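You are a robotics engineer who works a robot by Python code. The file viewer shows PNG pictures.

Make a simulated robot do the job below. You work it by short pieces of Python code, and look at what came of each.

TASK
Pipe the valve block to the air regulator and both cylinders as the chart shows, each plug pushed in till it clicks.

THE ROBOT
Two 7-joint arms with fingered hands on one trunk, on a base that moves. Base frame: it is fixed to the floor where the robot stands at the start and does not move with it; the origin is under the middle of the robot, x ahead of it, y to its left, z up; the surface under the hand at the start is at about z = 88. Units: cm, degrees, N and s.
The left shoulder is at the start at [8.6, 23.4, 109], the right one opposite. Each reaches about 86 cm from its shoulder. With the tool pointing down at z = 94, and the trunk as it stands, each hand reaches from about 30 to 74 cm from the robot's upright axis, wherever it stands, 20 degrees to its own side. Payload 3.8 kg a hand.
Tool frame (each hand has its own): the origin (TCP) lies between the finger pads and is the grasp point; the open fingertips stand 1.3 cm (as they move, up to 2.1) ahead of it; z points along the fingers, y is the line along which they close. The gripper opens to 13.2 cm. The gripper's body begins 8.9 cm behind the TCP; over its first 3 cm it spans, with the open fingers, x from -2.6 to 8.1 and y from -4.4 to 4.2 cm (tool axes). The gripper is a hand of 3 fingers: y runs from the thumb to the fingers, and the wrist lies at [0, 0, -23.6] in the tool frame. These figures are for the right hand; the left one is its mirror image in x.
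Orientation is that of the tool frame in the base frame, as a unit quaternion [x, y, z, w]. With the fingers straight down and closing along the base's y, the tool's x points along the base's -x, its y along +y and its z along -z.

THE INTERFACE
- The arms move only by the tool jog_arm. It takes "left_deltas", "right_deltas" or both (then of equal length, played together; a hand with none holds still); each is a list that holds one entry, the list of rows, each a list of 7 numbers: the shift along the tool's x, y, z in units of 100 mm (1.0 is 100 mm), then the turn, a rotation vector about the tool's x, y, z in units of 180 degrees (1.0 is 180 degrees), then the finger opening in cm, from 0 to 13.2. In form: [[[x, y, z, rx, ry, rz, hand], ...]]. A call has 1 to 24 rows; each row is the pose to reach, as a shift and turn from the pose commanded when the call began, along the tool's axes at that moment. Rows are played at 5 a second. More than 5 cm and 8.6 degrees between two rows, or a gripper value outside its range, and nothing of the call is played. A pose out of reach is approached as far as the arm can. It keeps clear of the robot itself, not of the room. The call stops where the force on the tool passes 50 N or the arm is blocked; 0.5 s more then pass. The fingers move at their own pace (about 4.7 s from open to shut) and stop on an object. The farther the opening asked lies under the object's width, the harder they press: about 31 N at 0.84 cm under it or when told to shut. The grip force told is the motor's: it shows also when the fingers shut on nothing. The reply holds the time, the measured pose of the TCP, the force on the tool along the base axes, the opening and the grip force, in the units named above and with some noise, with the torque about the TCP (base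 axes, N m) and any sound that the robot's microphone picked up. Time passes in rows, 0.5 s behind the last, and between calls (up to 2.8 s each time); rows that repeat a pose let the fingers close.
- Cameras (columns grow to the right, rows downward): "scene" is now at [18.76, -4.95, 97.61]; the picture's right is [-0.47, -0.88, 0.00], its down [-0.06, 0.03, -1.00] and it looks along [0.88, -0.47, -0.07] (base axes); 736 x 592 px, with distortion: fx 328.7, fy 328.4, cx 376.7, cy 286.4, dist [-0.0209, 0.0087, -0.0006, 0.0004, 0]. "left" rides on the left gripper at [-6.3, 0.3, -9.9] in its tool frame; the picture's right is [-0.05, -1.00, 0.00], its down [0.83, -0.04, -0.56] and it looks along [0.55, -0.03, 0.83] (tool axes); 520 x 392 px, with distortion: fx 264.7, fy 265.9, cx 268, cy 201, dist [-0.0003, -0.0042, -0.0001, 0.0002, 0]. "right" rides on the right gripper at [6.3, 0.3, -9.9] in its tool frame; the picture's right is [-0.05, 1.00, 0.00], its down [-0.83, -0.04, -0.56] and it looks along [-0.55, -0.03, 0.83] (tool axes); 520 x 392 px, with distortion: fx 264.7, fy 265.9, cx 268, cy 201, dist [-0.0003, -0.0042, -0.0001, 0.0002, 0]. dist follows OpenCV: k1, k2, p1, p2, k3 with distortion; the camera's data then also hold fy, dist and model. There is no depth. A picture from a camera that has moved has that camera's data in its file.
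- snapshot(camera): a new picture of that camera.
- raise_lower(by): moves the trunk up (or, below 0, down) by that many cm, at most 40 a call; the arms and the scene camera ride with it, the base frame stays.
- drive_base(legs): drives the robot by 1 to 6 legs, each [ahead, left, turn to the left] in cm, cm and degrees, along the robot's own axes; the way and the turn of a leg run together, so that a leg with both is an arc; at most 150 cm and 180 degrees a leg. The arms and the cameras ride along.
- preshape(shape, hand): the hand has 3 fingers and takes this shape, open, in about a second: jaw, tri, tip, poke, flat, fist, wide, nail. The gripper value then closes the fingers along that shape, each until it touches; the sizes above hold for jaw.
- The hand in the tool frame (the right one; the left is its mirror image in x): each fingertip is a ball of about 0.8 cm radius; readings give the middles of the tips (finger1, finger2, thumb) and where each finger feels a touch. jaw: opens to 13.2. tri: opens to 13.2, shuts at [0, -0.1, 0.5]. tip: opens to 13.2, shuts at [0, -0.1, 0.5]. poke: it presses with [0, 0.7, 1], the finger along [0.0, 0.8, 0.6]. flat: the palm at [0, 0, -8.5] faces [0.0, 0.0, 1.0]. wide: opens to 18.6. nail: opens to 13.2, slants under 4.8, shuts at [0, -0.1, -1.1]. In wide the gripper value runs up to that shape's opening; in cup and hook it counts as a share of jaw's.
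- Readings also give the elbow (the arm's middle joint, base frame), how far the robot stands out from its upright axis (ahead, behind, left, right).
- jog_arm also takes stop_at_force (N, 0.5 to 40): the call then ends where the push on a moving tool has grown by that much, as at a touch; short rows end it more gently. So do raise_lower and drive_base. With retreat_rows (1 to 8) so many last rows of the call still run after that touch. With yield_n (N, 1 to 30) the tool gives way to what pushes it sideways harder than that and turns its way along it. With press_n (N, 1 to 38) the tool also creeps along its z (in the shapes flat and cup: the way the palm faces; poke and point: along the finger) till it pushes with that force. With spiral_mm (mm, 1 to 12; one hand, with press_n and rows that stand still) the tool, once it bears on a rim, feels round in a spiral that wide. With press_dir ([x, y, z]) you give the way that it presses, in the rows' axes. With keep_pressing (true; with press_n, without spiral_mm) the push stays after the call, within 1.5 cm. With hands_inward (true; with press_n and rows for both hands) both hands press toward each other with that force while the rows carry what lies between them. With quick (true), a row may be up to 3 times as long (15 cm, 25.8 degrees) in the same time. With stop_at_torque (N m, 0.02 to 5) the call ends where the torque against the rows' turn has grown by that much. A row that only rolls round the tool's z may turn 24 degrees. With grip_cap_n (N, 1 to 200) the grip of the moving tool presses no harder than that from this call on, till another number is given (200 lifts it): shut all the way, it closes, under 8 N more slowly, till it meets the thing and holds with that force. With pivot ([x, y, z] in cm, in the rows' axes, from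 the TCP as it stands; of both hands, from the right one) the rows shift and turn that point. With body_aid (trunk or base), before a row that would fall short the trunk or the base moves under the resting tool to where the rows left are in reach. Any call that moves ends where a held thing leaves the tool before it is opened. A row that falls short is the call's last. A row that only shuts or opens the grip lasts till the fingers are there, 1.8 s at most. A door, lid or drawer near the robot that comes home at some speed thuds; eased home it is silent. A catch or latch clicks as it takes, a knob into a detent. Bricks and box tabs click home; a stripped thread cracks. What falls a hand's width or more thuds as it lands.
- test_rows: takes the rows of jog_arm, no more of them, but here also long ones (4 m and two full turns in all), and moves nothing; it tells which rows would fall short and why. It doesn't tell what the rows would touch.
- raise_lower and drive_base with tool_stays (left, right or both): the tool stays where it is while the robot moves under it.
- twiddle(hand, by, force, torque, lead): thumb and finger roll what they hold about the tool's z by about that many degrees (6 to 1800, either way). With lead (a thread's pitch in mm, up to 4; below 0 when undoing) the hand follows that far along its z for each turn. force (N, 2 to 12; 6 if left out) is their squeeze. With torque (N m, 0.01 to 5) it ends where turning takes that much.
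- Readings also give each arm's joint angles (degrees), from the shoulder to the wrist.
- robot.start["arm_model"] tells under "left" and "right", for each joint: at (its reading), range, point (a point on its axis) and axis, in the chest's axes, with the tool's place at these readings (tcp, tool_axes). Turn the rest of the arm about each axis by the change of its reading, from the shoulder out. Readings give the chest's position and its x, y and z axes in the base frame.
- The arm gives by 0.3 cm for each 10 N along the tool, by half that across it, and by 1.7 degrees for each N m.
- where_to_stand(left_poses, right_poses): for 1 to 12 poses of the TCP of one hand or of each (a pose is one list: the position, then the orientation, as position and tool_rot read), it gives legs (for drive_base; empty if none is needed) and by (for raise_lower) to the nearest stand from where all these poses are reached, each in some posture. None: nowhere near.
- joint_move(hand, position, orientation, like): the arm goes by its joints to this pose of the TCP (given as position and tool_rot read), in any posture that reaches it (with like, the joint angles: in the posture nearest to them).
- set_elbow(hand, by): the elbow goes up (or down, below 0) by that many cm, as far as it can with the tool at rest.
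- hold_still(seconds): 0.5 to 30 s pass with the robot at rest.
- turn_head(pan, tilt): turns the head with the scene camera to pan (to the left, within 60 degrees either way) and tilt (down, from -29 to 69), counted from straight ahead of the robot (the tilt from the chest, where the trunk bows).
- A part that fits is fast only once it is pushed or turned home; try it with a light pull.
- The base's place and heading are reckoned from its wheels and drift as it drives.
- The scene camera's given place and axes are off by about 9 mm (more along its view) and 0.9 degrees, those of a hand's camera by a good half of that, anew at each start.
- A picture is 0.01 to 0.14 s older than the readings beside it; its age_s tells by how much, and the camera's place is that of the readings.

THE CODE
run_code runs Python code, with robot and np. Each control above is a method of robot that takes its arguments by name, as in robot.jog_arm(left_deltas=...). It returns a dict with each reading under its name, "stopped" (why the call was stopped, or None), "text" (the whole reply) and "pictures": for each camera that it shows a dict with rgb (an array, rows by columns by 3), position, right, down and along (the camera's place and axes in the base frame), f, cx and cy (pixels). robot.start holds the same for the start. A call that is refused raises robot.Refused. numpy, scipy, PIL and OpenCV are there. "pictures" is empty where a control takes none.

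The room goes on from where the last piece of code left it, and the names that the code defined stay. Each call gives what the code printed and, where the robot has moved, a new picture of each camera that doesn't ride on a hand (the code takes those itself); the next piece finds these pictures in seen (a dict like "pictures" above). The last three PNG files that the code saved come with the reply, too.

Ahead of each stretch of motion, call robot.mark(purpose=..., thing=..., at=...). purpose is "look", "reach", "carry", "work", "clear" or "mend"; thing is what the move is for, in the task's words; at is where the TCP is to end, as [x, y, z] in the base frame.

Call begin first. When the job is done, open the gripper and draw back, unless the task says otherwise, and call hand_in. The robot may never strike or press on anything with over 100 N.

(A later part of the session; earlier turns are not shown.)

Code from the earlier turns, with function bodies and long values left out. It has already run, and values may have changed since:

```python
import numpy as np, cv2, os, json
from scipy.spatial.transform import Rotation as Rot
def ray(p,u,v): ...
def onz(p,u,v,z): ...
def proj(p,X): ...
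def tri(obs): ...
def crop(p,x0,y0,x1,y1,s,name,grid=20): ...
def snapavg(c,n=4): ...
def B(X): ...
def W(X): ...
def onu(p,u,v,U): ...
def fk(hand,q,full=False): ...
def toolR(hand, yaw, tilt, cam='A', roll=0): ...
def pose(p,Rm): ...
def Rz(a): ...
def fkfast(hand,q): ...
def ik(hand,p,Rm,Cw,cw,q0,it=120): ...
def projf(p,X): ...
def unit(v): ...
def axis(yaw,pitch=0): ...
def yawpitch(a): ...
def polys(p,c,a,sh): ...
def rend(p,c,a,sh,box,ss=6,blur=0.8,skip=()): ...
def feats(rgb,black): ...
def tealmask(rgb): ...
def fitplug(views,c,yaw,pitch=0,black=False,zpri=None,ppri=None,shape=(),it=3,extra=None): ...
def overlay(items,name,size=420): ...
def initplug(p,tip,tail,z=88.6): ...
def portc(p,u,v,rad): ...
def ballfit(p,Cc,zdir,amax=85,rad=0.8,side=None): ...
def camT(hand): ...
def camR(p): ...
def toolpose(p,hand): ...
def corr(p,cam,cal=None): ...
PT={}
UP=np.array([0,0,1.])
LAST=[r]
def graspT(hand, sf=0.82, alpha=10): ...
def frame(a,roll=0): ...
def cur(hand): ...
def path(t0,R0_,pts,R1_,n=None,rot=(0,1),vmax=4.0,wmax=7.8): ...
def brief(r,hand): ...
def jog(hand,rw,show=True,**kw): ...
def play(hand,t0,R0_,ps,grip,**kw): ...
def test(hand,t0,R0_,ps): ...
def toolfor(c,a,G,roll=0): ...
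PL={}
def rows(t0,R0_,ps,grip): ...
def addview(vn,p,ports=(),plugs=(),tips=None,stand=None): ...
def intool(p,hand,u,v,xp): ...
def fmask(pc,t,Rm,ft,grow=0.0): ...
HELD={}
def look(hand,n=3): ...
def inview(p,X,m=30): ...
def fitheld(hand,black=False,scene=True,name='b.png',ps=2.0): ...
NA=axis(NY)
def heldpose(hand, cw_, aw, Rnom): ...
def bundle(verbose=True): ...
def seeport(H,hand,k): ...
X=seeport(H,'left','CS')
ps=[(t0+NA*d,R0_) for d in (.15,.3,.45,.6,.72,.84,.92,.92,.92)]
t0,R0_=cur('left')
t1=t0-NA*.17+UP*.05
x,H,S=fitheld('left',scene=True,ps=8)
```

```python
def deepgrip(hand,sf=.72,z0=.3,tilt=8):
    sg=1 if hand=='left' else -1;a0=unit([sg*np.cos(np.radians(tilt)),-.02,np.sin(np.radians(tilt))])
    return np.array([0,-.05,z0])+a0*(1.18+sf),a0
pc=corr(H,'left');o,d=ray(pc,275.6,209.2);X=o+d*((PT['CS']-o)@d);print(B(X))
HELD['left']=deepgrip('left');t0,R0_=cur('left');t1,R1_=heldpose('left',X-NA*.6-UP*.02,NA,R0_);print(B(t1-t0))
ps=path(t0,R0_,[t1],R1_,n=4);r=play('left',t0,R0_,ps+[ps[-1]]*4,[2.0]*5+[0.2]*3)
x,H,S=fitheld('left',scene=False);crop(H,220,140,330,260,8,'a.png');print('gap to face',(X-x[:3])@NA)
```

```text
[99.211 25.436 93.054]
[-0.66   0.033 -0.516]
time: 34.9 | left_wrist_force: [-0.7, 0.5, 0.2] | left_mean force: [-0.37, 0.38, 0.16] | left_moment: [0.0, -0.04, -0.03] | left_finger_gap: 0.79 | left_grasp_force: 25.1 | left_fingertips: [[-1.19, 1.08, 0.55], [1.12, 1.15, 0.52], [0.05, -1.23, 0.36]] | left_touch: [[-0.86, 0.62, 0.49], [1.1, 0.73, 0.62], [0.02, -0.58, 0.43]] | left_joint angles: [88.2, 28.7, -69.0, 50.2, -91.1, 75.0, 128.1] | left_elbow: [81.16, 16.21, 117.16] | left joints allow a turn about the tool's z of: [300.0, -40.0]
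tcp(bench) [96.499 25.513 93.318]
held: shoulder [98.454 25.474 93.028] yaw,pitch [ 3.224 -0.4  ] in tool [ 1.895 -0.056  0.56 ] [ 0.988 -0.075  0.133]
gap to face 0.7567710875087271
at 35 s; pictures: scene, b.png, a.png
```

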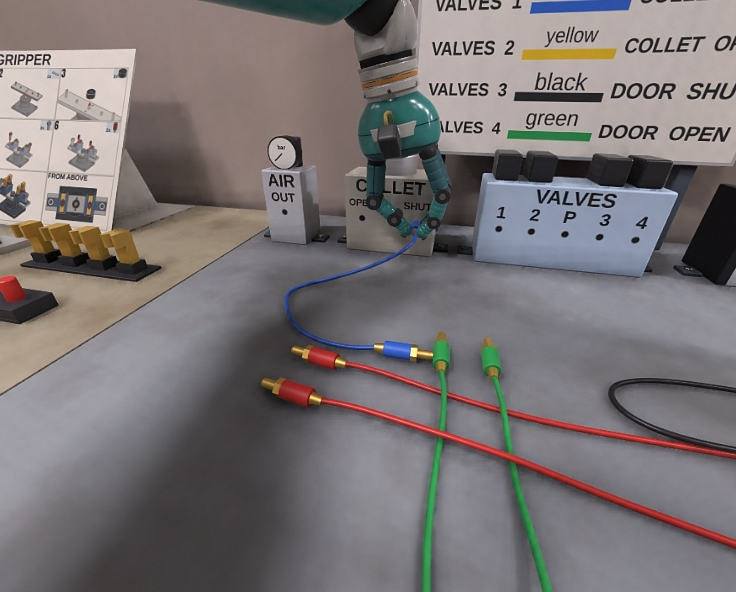

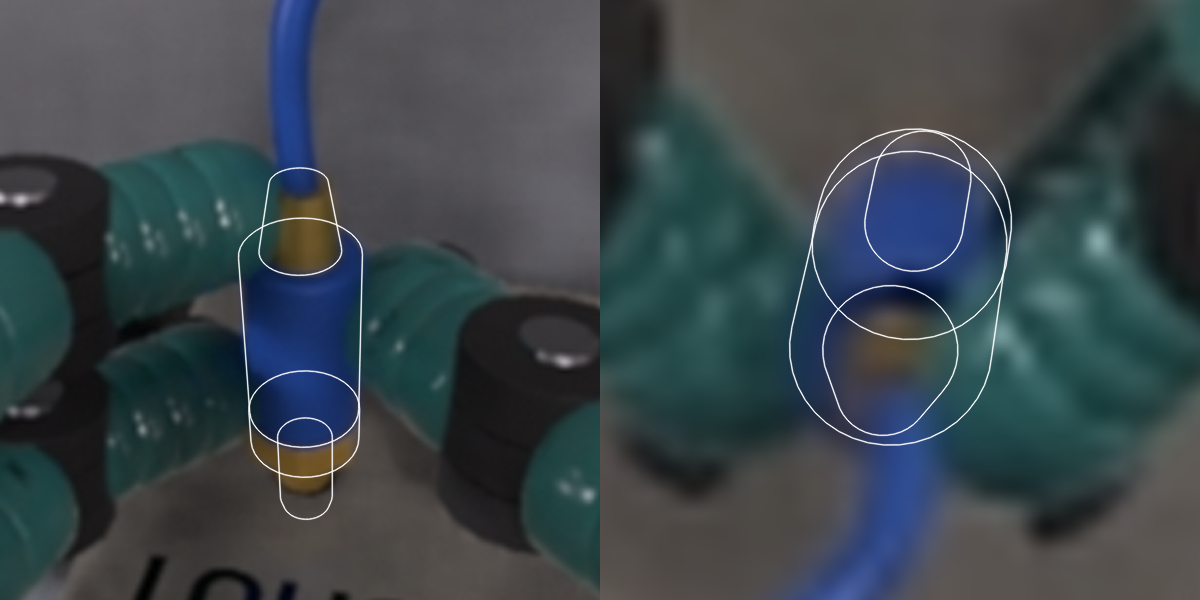

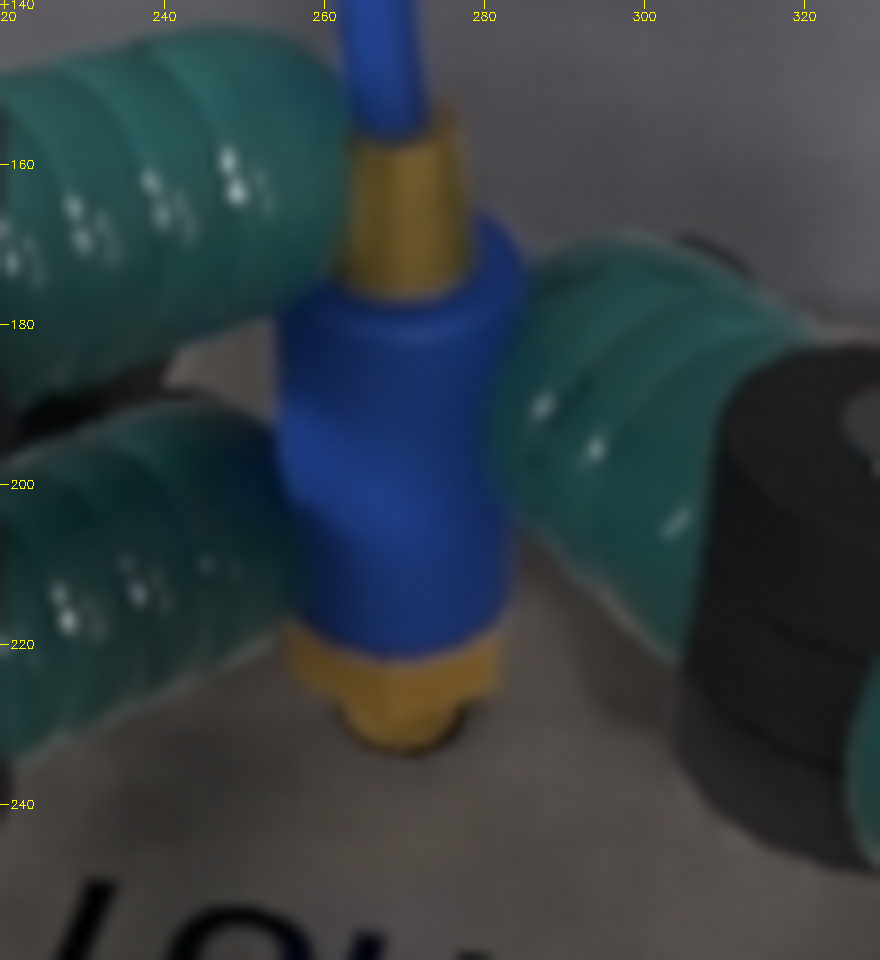

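```python
t0,R0_=cur('left');ps=[(t0+NA*d,R0_) for d in (.25,.5,.75,1.0,1.2,1.35,1.35,1.35)]
robot.mark(purpose="work",thing="push the blue plug home in COLLET SHUT",at=(t0+NA*.65).tolist())
r=play('left',t0,R0_,ps,0.2,stop_at_force=25)
x,H,S=fitheld('left',scene=False);crop(H,220,140,330,260,8,'a.png');print('gap to face',(X-x[:3])@NA)
```

```text
time: 36.7 | left_wrist_force: [-16.6, 10.2, 2.0] | left_mean force: [-17.86, 10.52, 1.76] | left_moment: [-0.01, 0.07, -0.06] | left_finger_gap: 0.8 | left_grasp_force: 25.3 | left_fingertips: [[-1.19, 1.08, 0.55], [1.12, 1.15, 0.52], [0.05, -1.23, 0.36]] | left_touch: [[-0.74, 0.7, 0.48], [1.09, 0.67, 0.52], [-0.03, -0.59, 0.36]] | left_joint angles: [89.1, 25.9, -68.8, 43.7, -90.1, 75.8, 124.1] | left_elbow: [80.69, 14.39, 117.25] | left joints allow a turn about the tool's z of: [290.0, -50.0] | heard: snap
tcp(bench) [97.228 25.439 93.318]
held: shoulder [99.131 25.431 93.027] yaw,pitch [ 3.743 -0.213] in tool [ 1.85  -0.09   0.528] [ 0.989 -0.085  0.118]
gap to face 0.07919547967022054
at 37 s; pictures: scene, b.png, a.png
```

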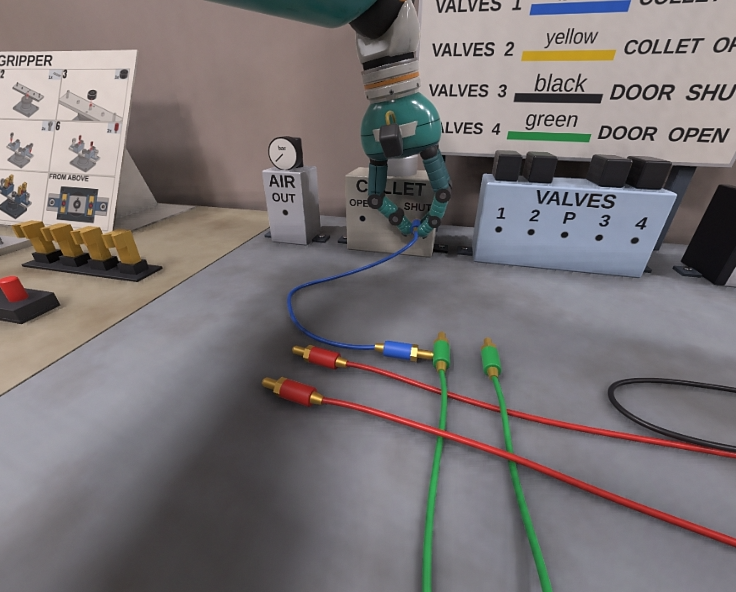

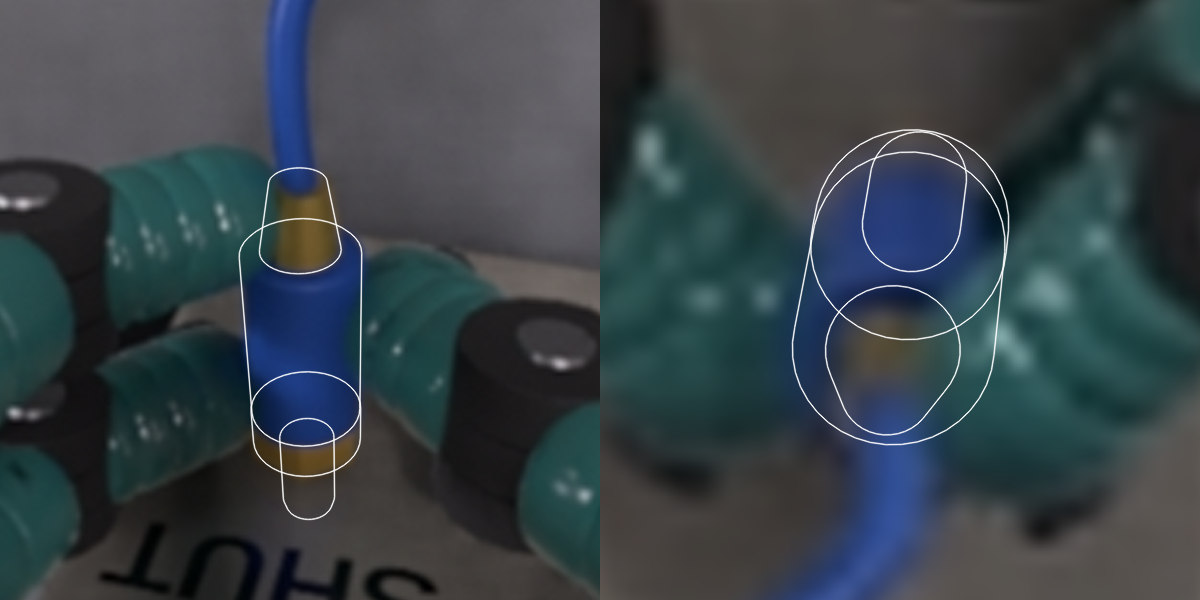

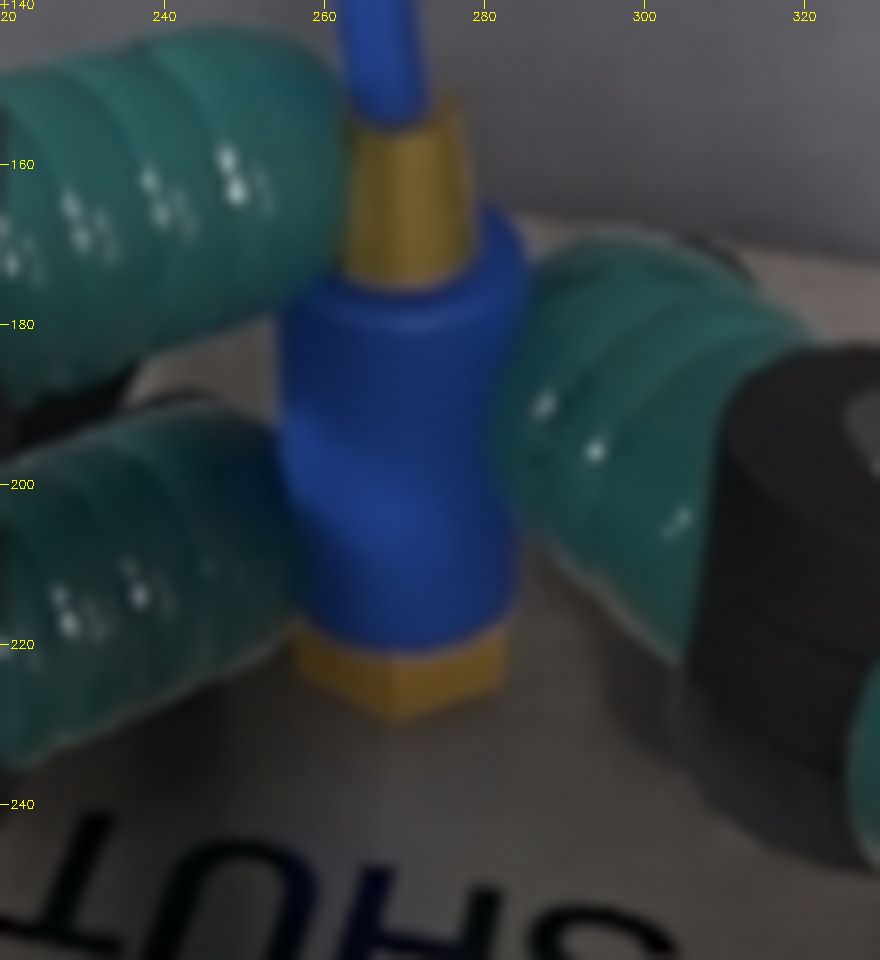

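```python
def axial(r,hand): 
    f=np.array(r.get(hand+'_mean force',r[hand+'_wrist_force']));return B(f)
t0,R0_=cur('left');ps=[(t0-NA*d,R0_) for d in (.4,.8,.8,.8)]
r=play('left',t0,R0_,ps,0.2);print('force bench',axial(r,'left'))
x,H,S=fitheld('left',scene=False);crop(H,220,140,330,260,6,'a.png');print('gap to face',(X-x[:3])@NA)
crop(S,280,310,520,410,6,'b.png',10)
```

```text
time: 37.5 | left_wrist_force: [-1.0, 0.7, 1.6] | left_mean force: [-1.73, 0.91, 0.8] | left_moment: [-0.01, 0.02, -0.05] | left_finger_gap: 0.8 | left_grasp_force: 25.2 | left_fingertips: [[-1.19, 0.98, 0.51], [1.12, 1.15, 0.52], [0.05, -1.23, 0.36]] | left_touch: [[-0.9, 0.6, 0.47], [1.13, 0.65, 0.6], [0.0, -0.59, 0.39]] | left_joint angles: [88.6, 27.5, -69.0, 47.1, -90.7, 75.0, 126.3] | left_elbow: [80.98, 15.29, 117.2] | left joints allow a turn about the tool's z of: [290.0, -40.0]
tcp(bench) [97.232 25.524 93.272]
force bench [-1.949  0.155  0.8  ]
held: shoulder [99.2   25.478 92.99 ] yaw,pitch [ 3.206 -0.196] in tool [ 1.908 -0.045  0.559] [ 0.989 -0.072  0.132]
gap to face 0.010484113534160535
at 38 s; pictures: scene, a.png, b.png
```

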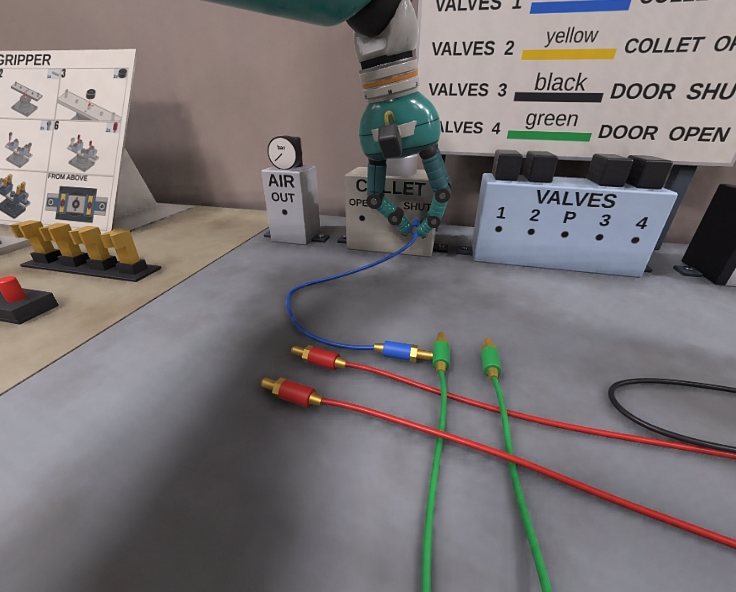

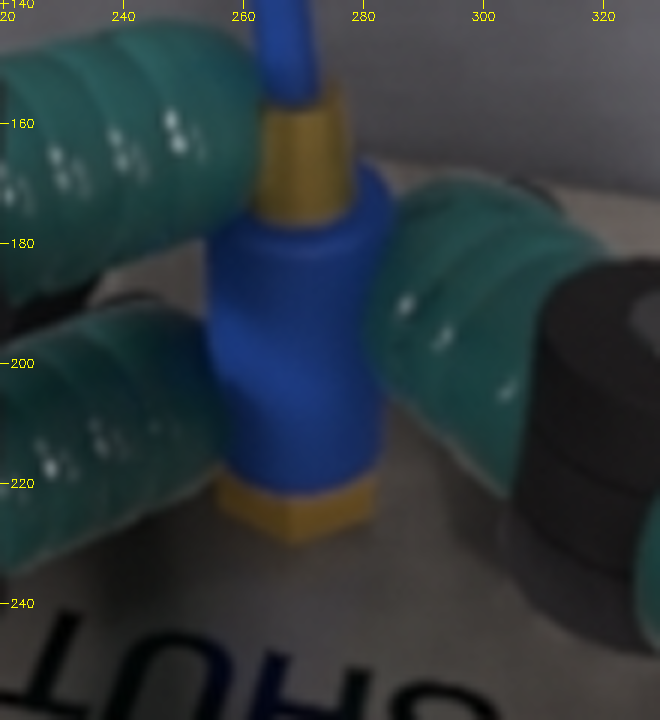

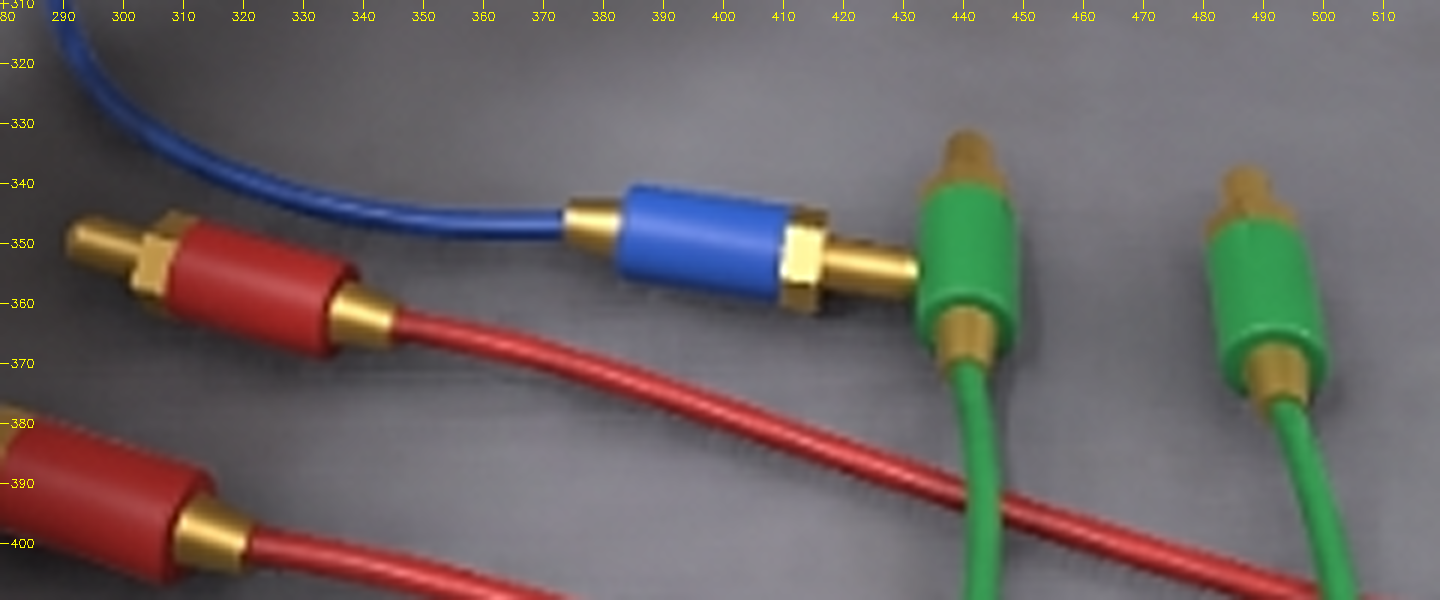

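```python
t0,R0_=cur('left');r=play('left',t0,R0_,[(t0-NA*.24,R0_)]*3,0.2);print('force bench',axial(r,'left'))
x,H,S=fitheld('left',scene=False);print('gap to face',(X-x[:3])@NA)
Sc=corr(S,'scene');c,yw=initplug(Sc,(433,354.5),(373.5,346.5),88.64);x=fitplug([Sc],c,yw,zpri=(88.64,.003),ppri=(0,.1));PL['b2']=x;print(B(x[:3]),x[3:]);overlay([(Sc,x)],'a.png')
def graspT(hand,sf=0.78,alpha=3,roll=0.5,zt=0.80):
    sg=1 if hand=='right' else -1
    Rm=Rot.from_rotvec([np.radians(roll)*sg,0,0]).as_matrix()@Rz(23.2)@toolR(hand,0,alpha,'A')
    front=Rm@np.array([-1.19*sg,1.3,.5]);q=Rm@np.array([0,-.05,zt])
    return np.array([-sf-front[0],-q[1],-q[2]]),Rm
G=graspT('left');tg,Rg=toolfor(x[:3],axis(x[3]),G);print(B(tg))
```

```text
time: 38.2 | left_wrist_force: [4.5, -1.9, 0.4] | left_mean force: [4.1, -1.09, 0.93] | left_moment: [-0.03, -0.01, -0.02] | left_finger_gap: 0.8 | left_grasp_force: 25.9 | left_fingertips: [[-1.19, 0.98, 0.51], [1.12, 1.15, 0.52], [0.05, -1.23, 0.36]] | left_touch: [[-0.89, 0.61, 0.4], [1.08, 0.69, 0.6], [-0.03, -0.6, 0.41]] | left_joint angles: [88.5, 27.9, -69.0, 48.0, -90.9, 74.9, 126.8] | left_elbow: [80.89, 15.42, 117.04] | left joints allow a turn about the tool's z of: [300.0, -40.0]
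tcp(bench) [97.101 25.488 93.414]
force bench [4.198 0.613 0.93 ]
held: shoulder [99.093 25.438 93.126] yaw,pitch [ 3.116 -0.333] in tool [ 1.93  -0.044  0.573] [ 0.988 -0.072  0.136]
gap to face 0.11754748840858063
[77.32  22.662 88.641] [-90.314   0.003]
[77.288 24.656 89.44 ]
at 38 s; pictures: scene, b.png, a.png
```

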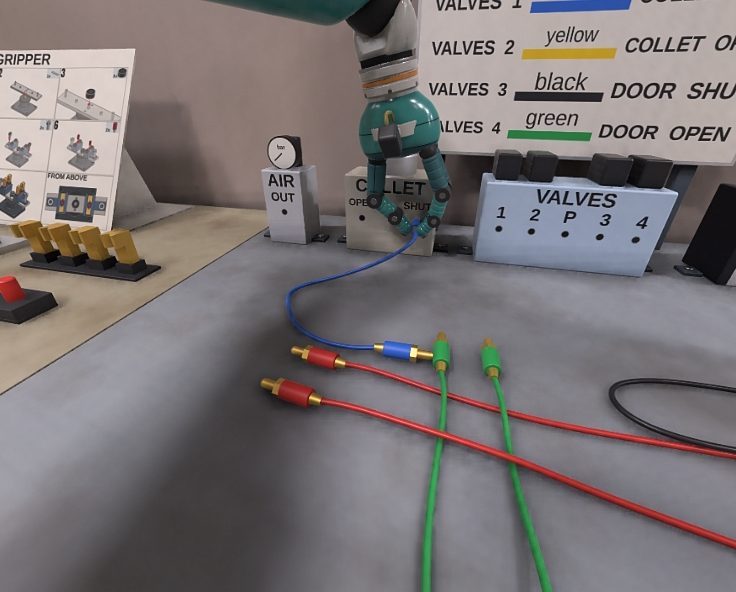

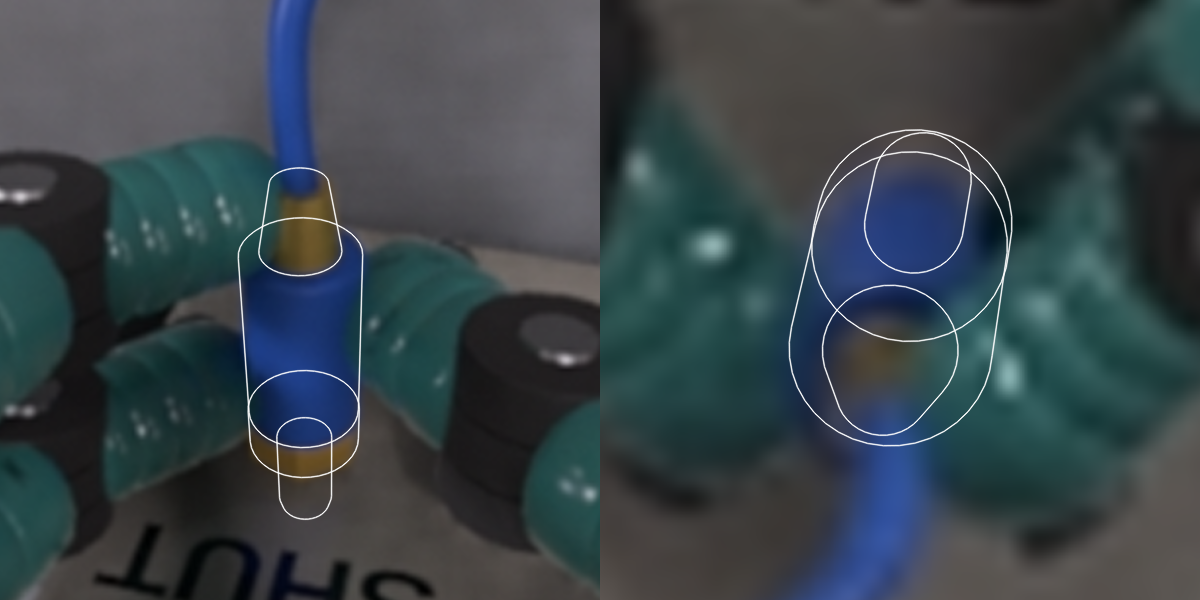

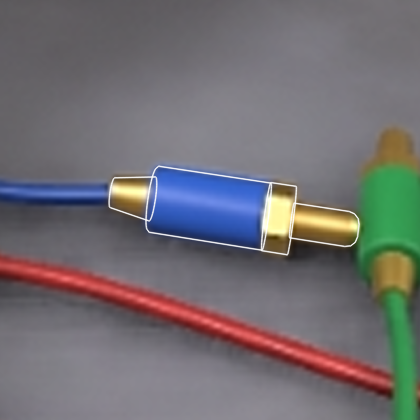

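```python
def release_to(hand,tg,Rg,thing,nxt,op=2.1,op2=2.2,hover=3.0,vias=(),n=None,rot=(.15,.95),dry=False):
    t0,R0_=cur(hand);t0=t0-NA*.043*axial(LAST[0],hand)[0]
    v1=t0-R0_[:,2]*2.2-NA*.5;v2=t0-R0_[:,2]*3.6-NA*3.5
    ps=path(t0,R0_,[v1,v2]+list(vias)+[tg+UP*hover],Rg,n=n,rot=rot,vmax=3.2);tx=test(hand,t0,R0_,ps+[(tg,Rg)]);print(len(ps),tx.split('\n')[0])
    if dry or 'fall short' in tx: return
    robot.mark(purpose="clear",thing=thing,at=v2.tolist());jog(hand,[[0,0,0,0,0,0,op]],show=False);print('opened',LAST[0][hand+'_finger_gap'],LAST[0]['time'])
    assert LAST[0][hand+'_finger_gap']>1.45
    robot.mark(purpose="reach",thing=nxt,at=tg.tolist())
    return play(hand,t0,R0_,ps,[op]*4+[op2]*(len(ps)-4))
def fitlying(hand,n,name='a.png',scene=True):
    Hc,Sc,t,Rm,H,S=look(hand);x0=PL[n]
    x=fitplug([Hc],x0[:3],x0[3],black=n[0]=='k',zpri=(88.64,.002),ppri=(0,.1),it=4);print(n,B(x[:3]),x[3:],'moved',B(x[:3]-x0[:3]),round(x[3]-x0[3],1))
    overlay([(Hc,x)]+([(Sc,x)] if inview(Sc,x[:3]) else []),name,500);crop(H,60,0,460,300,3,'b.png',0);return x
r=release_to('left',tg,Rg,"blue plug in COLLET SHUT","blue hose's second plug")
x=fitlying('left','b2')
```

```text
17 every row is in reach
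opened 2.24 40.5
time: 45.0 | left_wrist_force: [-0.6, -0.1, -0.1] | left_moment: [-0.01, 0.0, -0.01] | left_finger_gap: 2.24 | left_grasp_force: 0.0 | left_fingertips: [[-1.13, 1.91, 0.54], [1.14, 1.91, 0.56], [0.04, -2.02, 0.31]] | left_joint angles: [85.1, 41.4, -72.7, 98.5, -92.5, 84.5, 73.9] | left_elbow: [82.61, 23.29, 117.86] | left joints allow a turn about the tool's z of: [240.0, -100.0]
tcp(bench) [77.246 24.72  92.548]
b2 [77.309 22.61  88.642] [-91.11    0.359] moved [-0.011 -0.052  0.002] -0.8
at 45 s; pictures: scene, a.png, b.png
```

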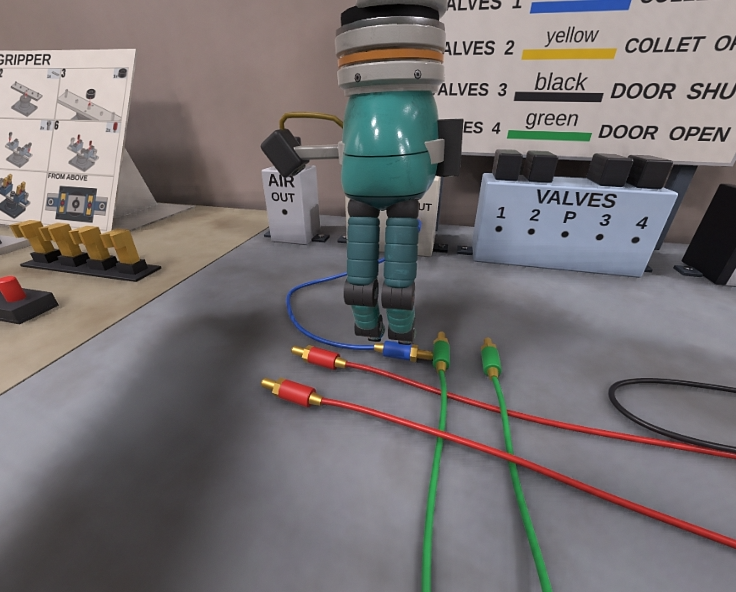

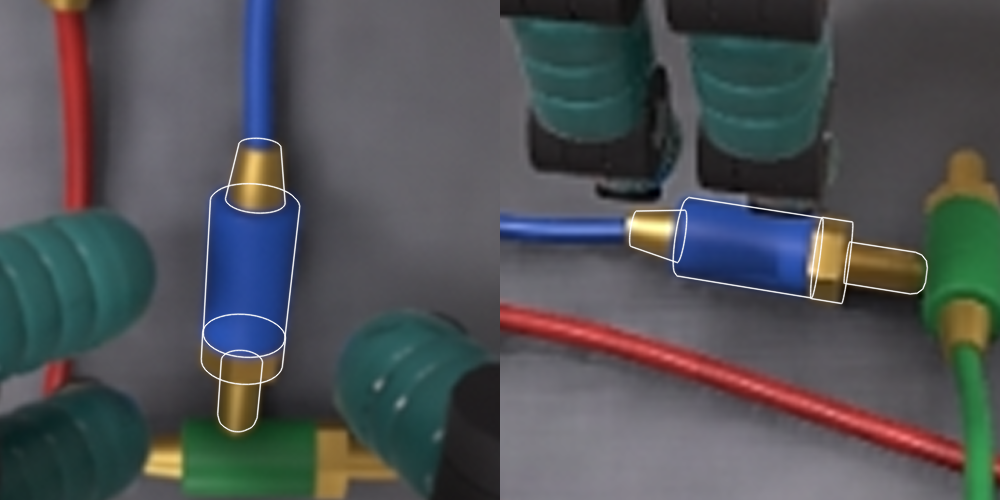

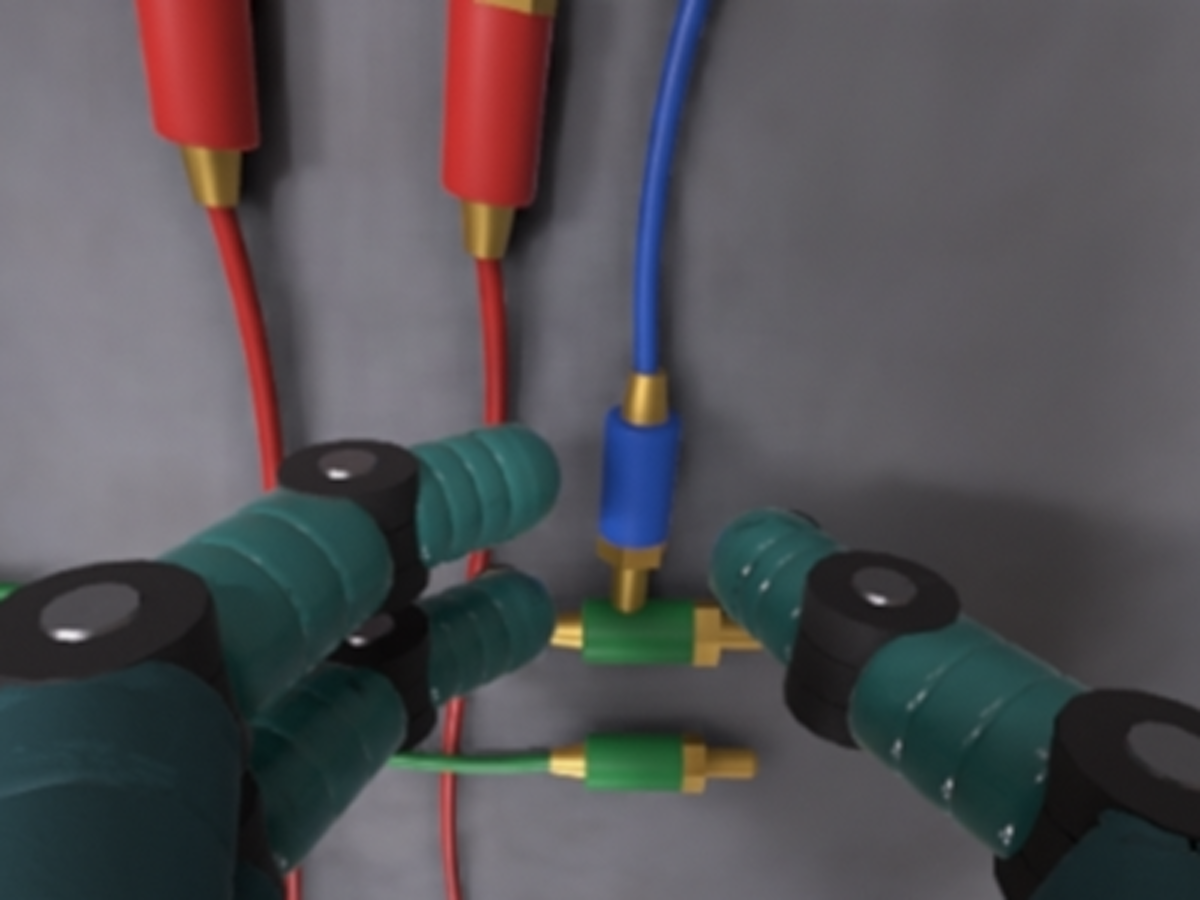

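```python
def pick(hand,x,G,press=.15,op=2.2,black=False):
    c=x[:3].copy();c[2]=88.64;tg,Rg=toolfor(c,axis(x[3]),G);t0,R0_=cur(hand)
    ps=path(t0,R0_,[tg+UP*1.6,tg-UP*press],Rg,n=6,rot=(0,.5))
    r=play(hand,t0,R0_,ps+[ps[-1]]*3,[op]*7+[0.0]*2,grip_cap_n=25)
    HELD[hand]=(Rg.T@(c-tg),Rg.T@axis(x[3]));x,H,S=fitheld(hand,black=black,scene=False);crop(H,170,90,370,260,4,'a.png');return r
r=pick('left',x,G,press=.1)
```

```text
time: 48.4 | left_wrist_force: [-1.5, 2.0, 5.8] | left_mean force: [-2.68, 1.51, 6.87] | left_moment: [0.01, 0.02, -0.02] | left_finger_gap: 0.9 | left_grasp_force: 24.9 | left_fingertips: [[-1.17, 1.11, 0.46], [1.19, 1.18, 0.4], [0.0, -1.02, 0.19]] | left_touch: [[-0.87, 0.8, 0.79], [1.25, 0.68, 0.72], [0.0, -0.53, 0.45]] | left_joint angles: [82.8, 39.9, -74.4, 97.2, -95.1, 82.4, 73.1] | left_elbow: [82.49, 22.91, 116.0] | left joints allow a turn about the tool's z of: [240.0, -100.0]
tcp(bench) [77.283 24.548 89.502]
held: shoulder [77.122 22.534 88.764] yaw,pitch [-90.316   1.569] in tool [1.974 0.117 0.845] [ 1.    -0.012  0.025]
at 48 s; pictures: scene, b.png, a.png
```

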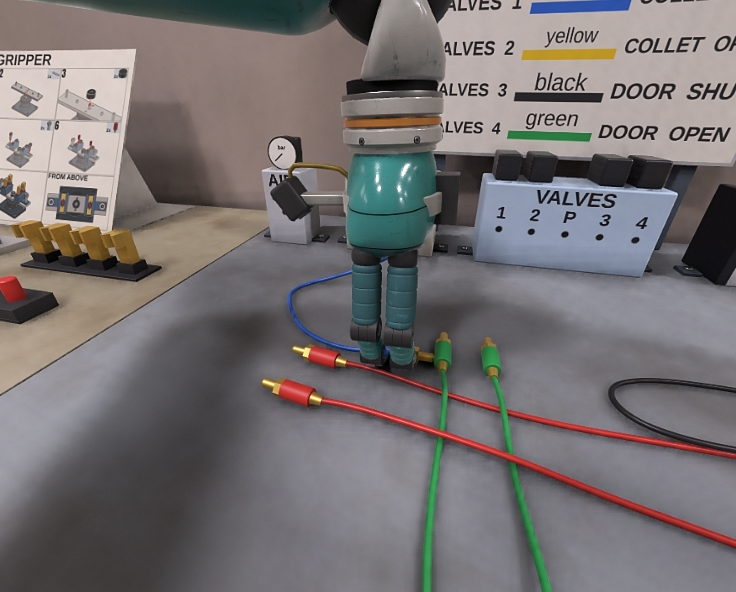

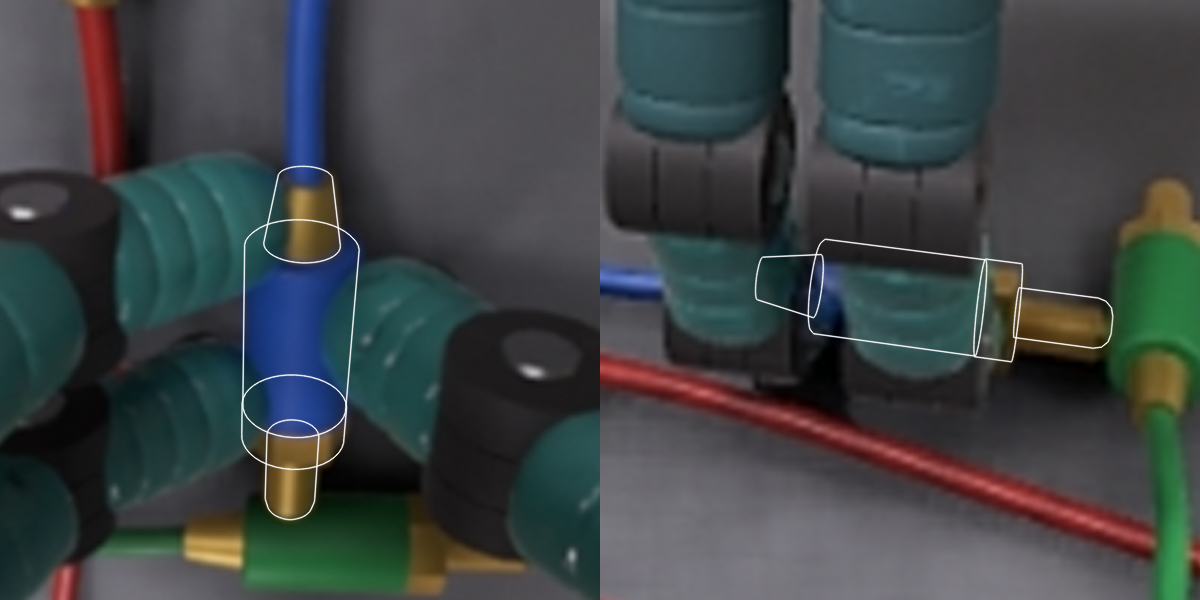

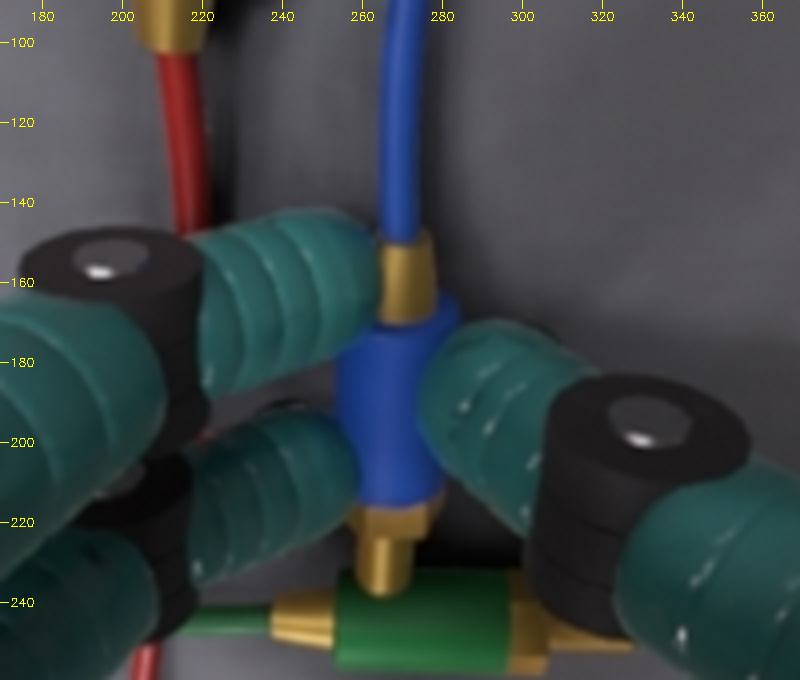

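```python
ti,Ri=toolfor(PT['1'],NA,G,-24)
robot.mark(purpose="carry",thing="blue hose's second plug to VALVES 1",at=ti.tolist())
t0,R0_=cur('left');r=play('left',t0,R0_,path(t0,R0_,[t0+UP*1.8],R0_,n=3),0.0)
x,H,S=fitheld('left');crop(H,170,90,370,260,4,'a.png')
```

```text
time: 49.3 | left_wrist_force: [0.9, -0.3, -0.5] | left_moment: [0.01, -0.02, -0.01] | left_finger_gap: 0.01 | left_grasp_force: 0.0 | left_fingertips: [[-1.19, 0.29, 0.43], [1.25, 0.65, 0.28], [-0.03, -0.27, 0.16]] | left_joint angles: [84.0, 40.6, -73.5, 97.8, -93.8, 83.6, 73.2] | left_elbow: [82.74, 22.96, 116.9] | left joints allow a turn about the tool's z of: [240.0, -100.0] | stopped in row 3 (left hand): the held thing left the tool; the commanded pose is now the measured one
tcp(bench) [77.358 24.564 90.998]
STOPPED stopped in row 3 (left hand): the held thing left the tool; the commanded pose is now the measured one
held: shoulder [77.349 22.27  90.231] yaw,pitch [-91.833   0.329] in tool [ 2.25  -0.036  0.886] [0.999 0.016 0.047]
at 50 s; pictures: scene, b.png, a.png
```

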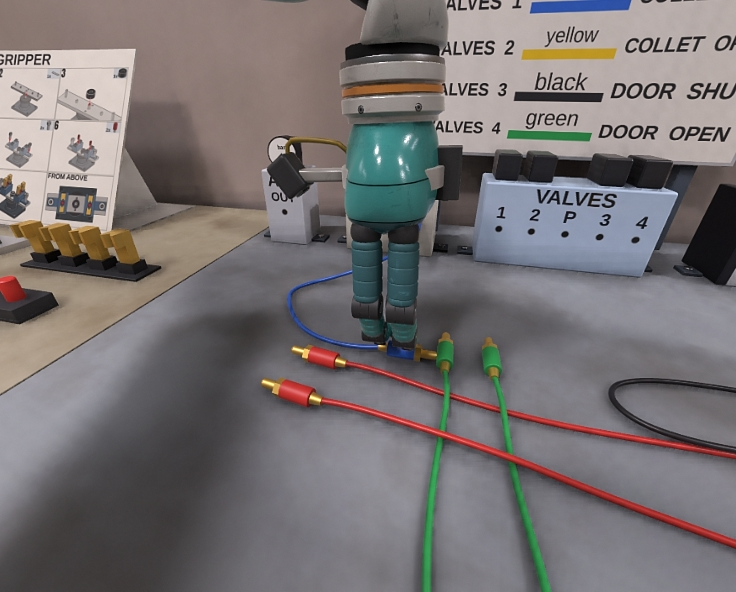

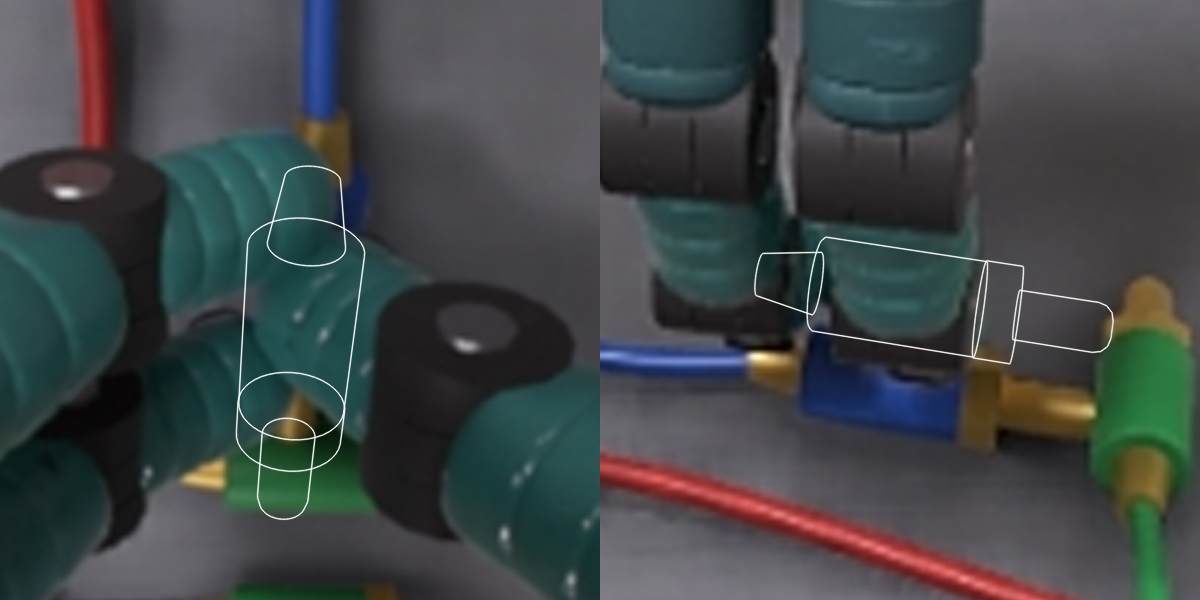

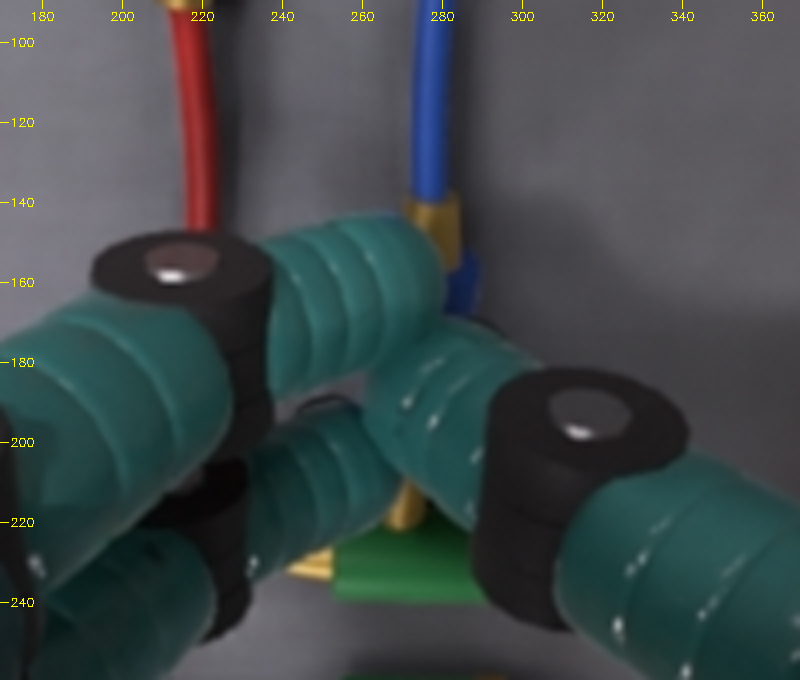

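```python
robot.mark(purpose="mend",thing="blue hose's second plug, which slipped out: grip it lightly",at=tg.tolist())
r=jog('left',[[0,0,0,0,0,0,2.2]])
PL['b2'][:3]+=W([0,-.25,0]);x=fitlying('left','b2')
```

```text
time: 51.2 | left_wrist_force: [0.6, 0.2, 0.3] | left_mean force: [-0.01, -0.11, 0.11] | left_moment: [0.01, 0.0, -0.02] | left_finger_gap: 2.26 | left_grasp_force: 0.1 | left_fingertips: [[-1.15, 1.9, 0.51], [1.24, 1.92, 0.54], [-0.02, -1.93, 0.44]] | left_joint angles: [84.3, 40.7, -73.2, 97.8, -93.4, 83.9, 73.3] | left_elbow: [82.68, 22.94, 116.95] | left joints allow a turn about the tool's z of: [240.0, -100.0]
tcp(bench) [77.307 24.64  91.41 ]
b2 [77.396 22.426 88.642] [-92.245   0.41 ] moved [0.076 0.015 0.001] -1.9
at 51 s; pictures: scene, a.png, b.png
```

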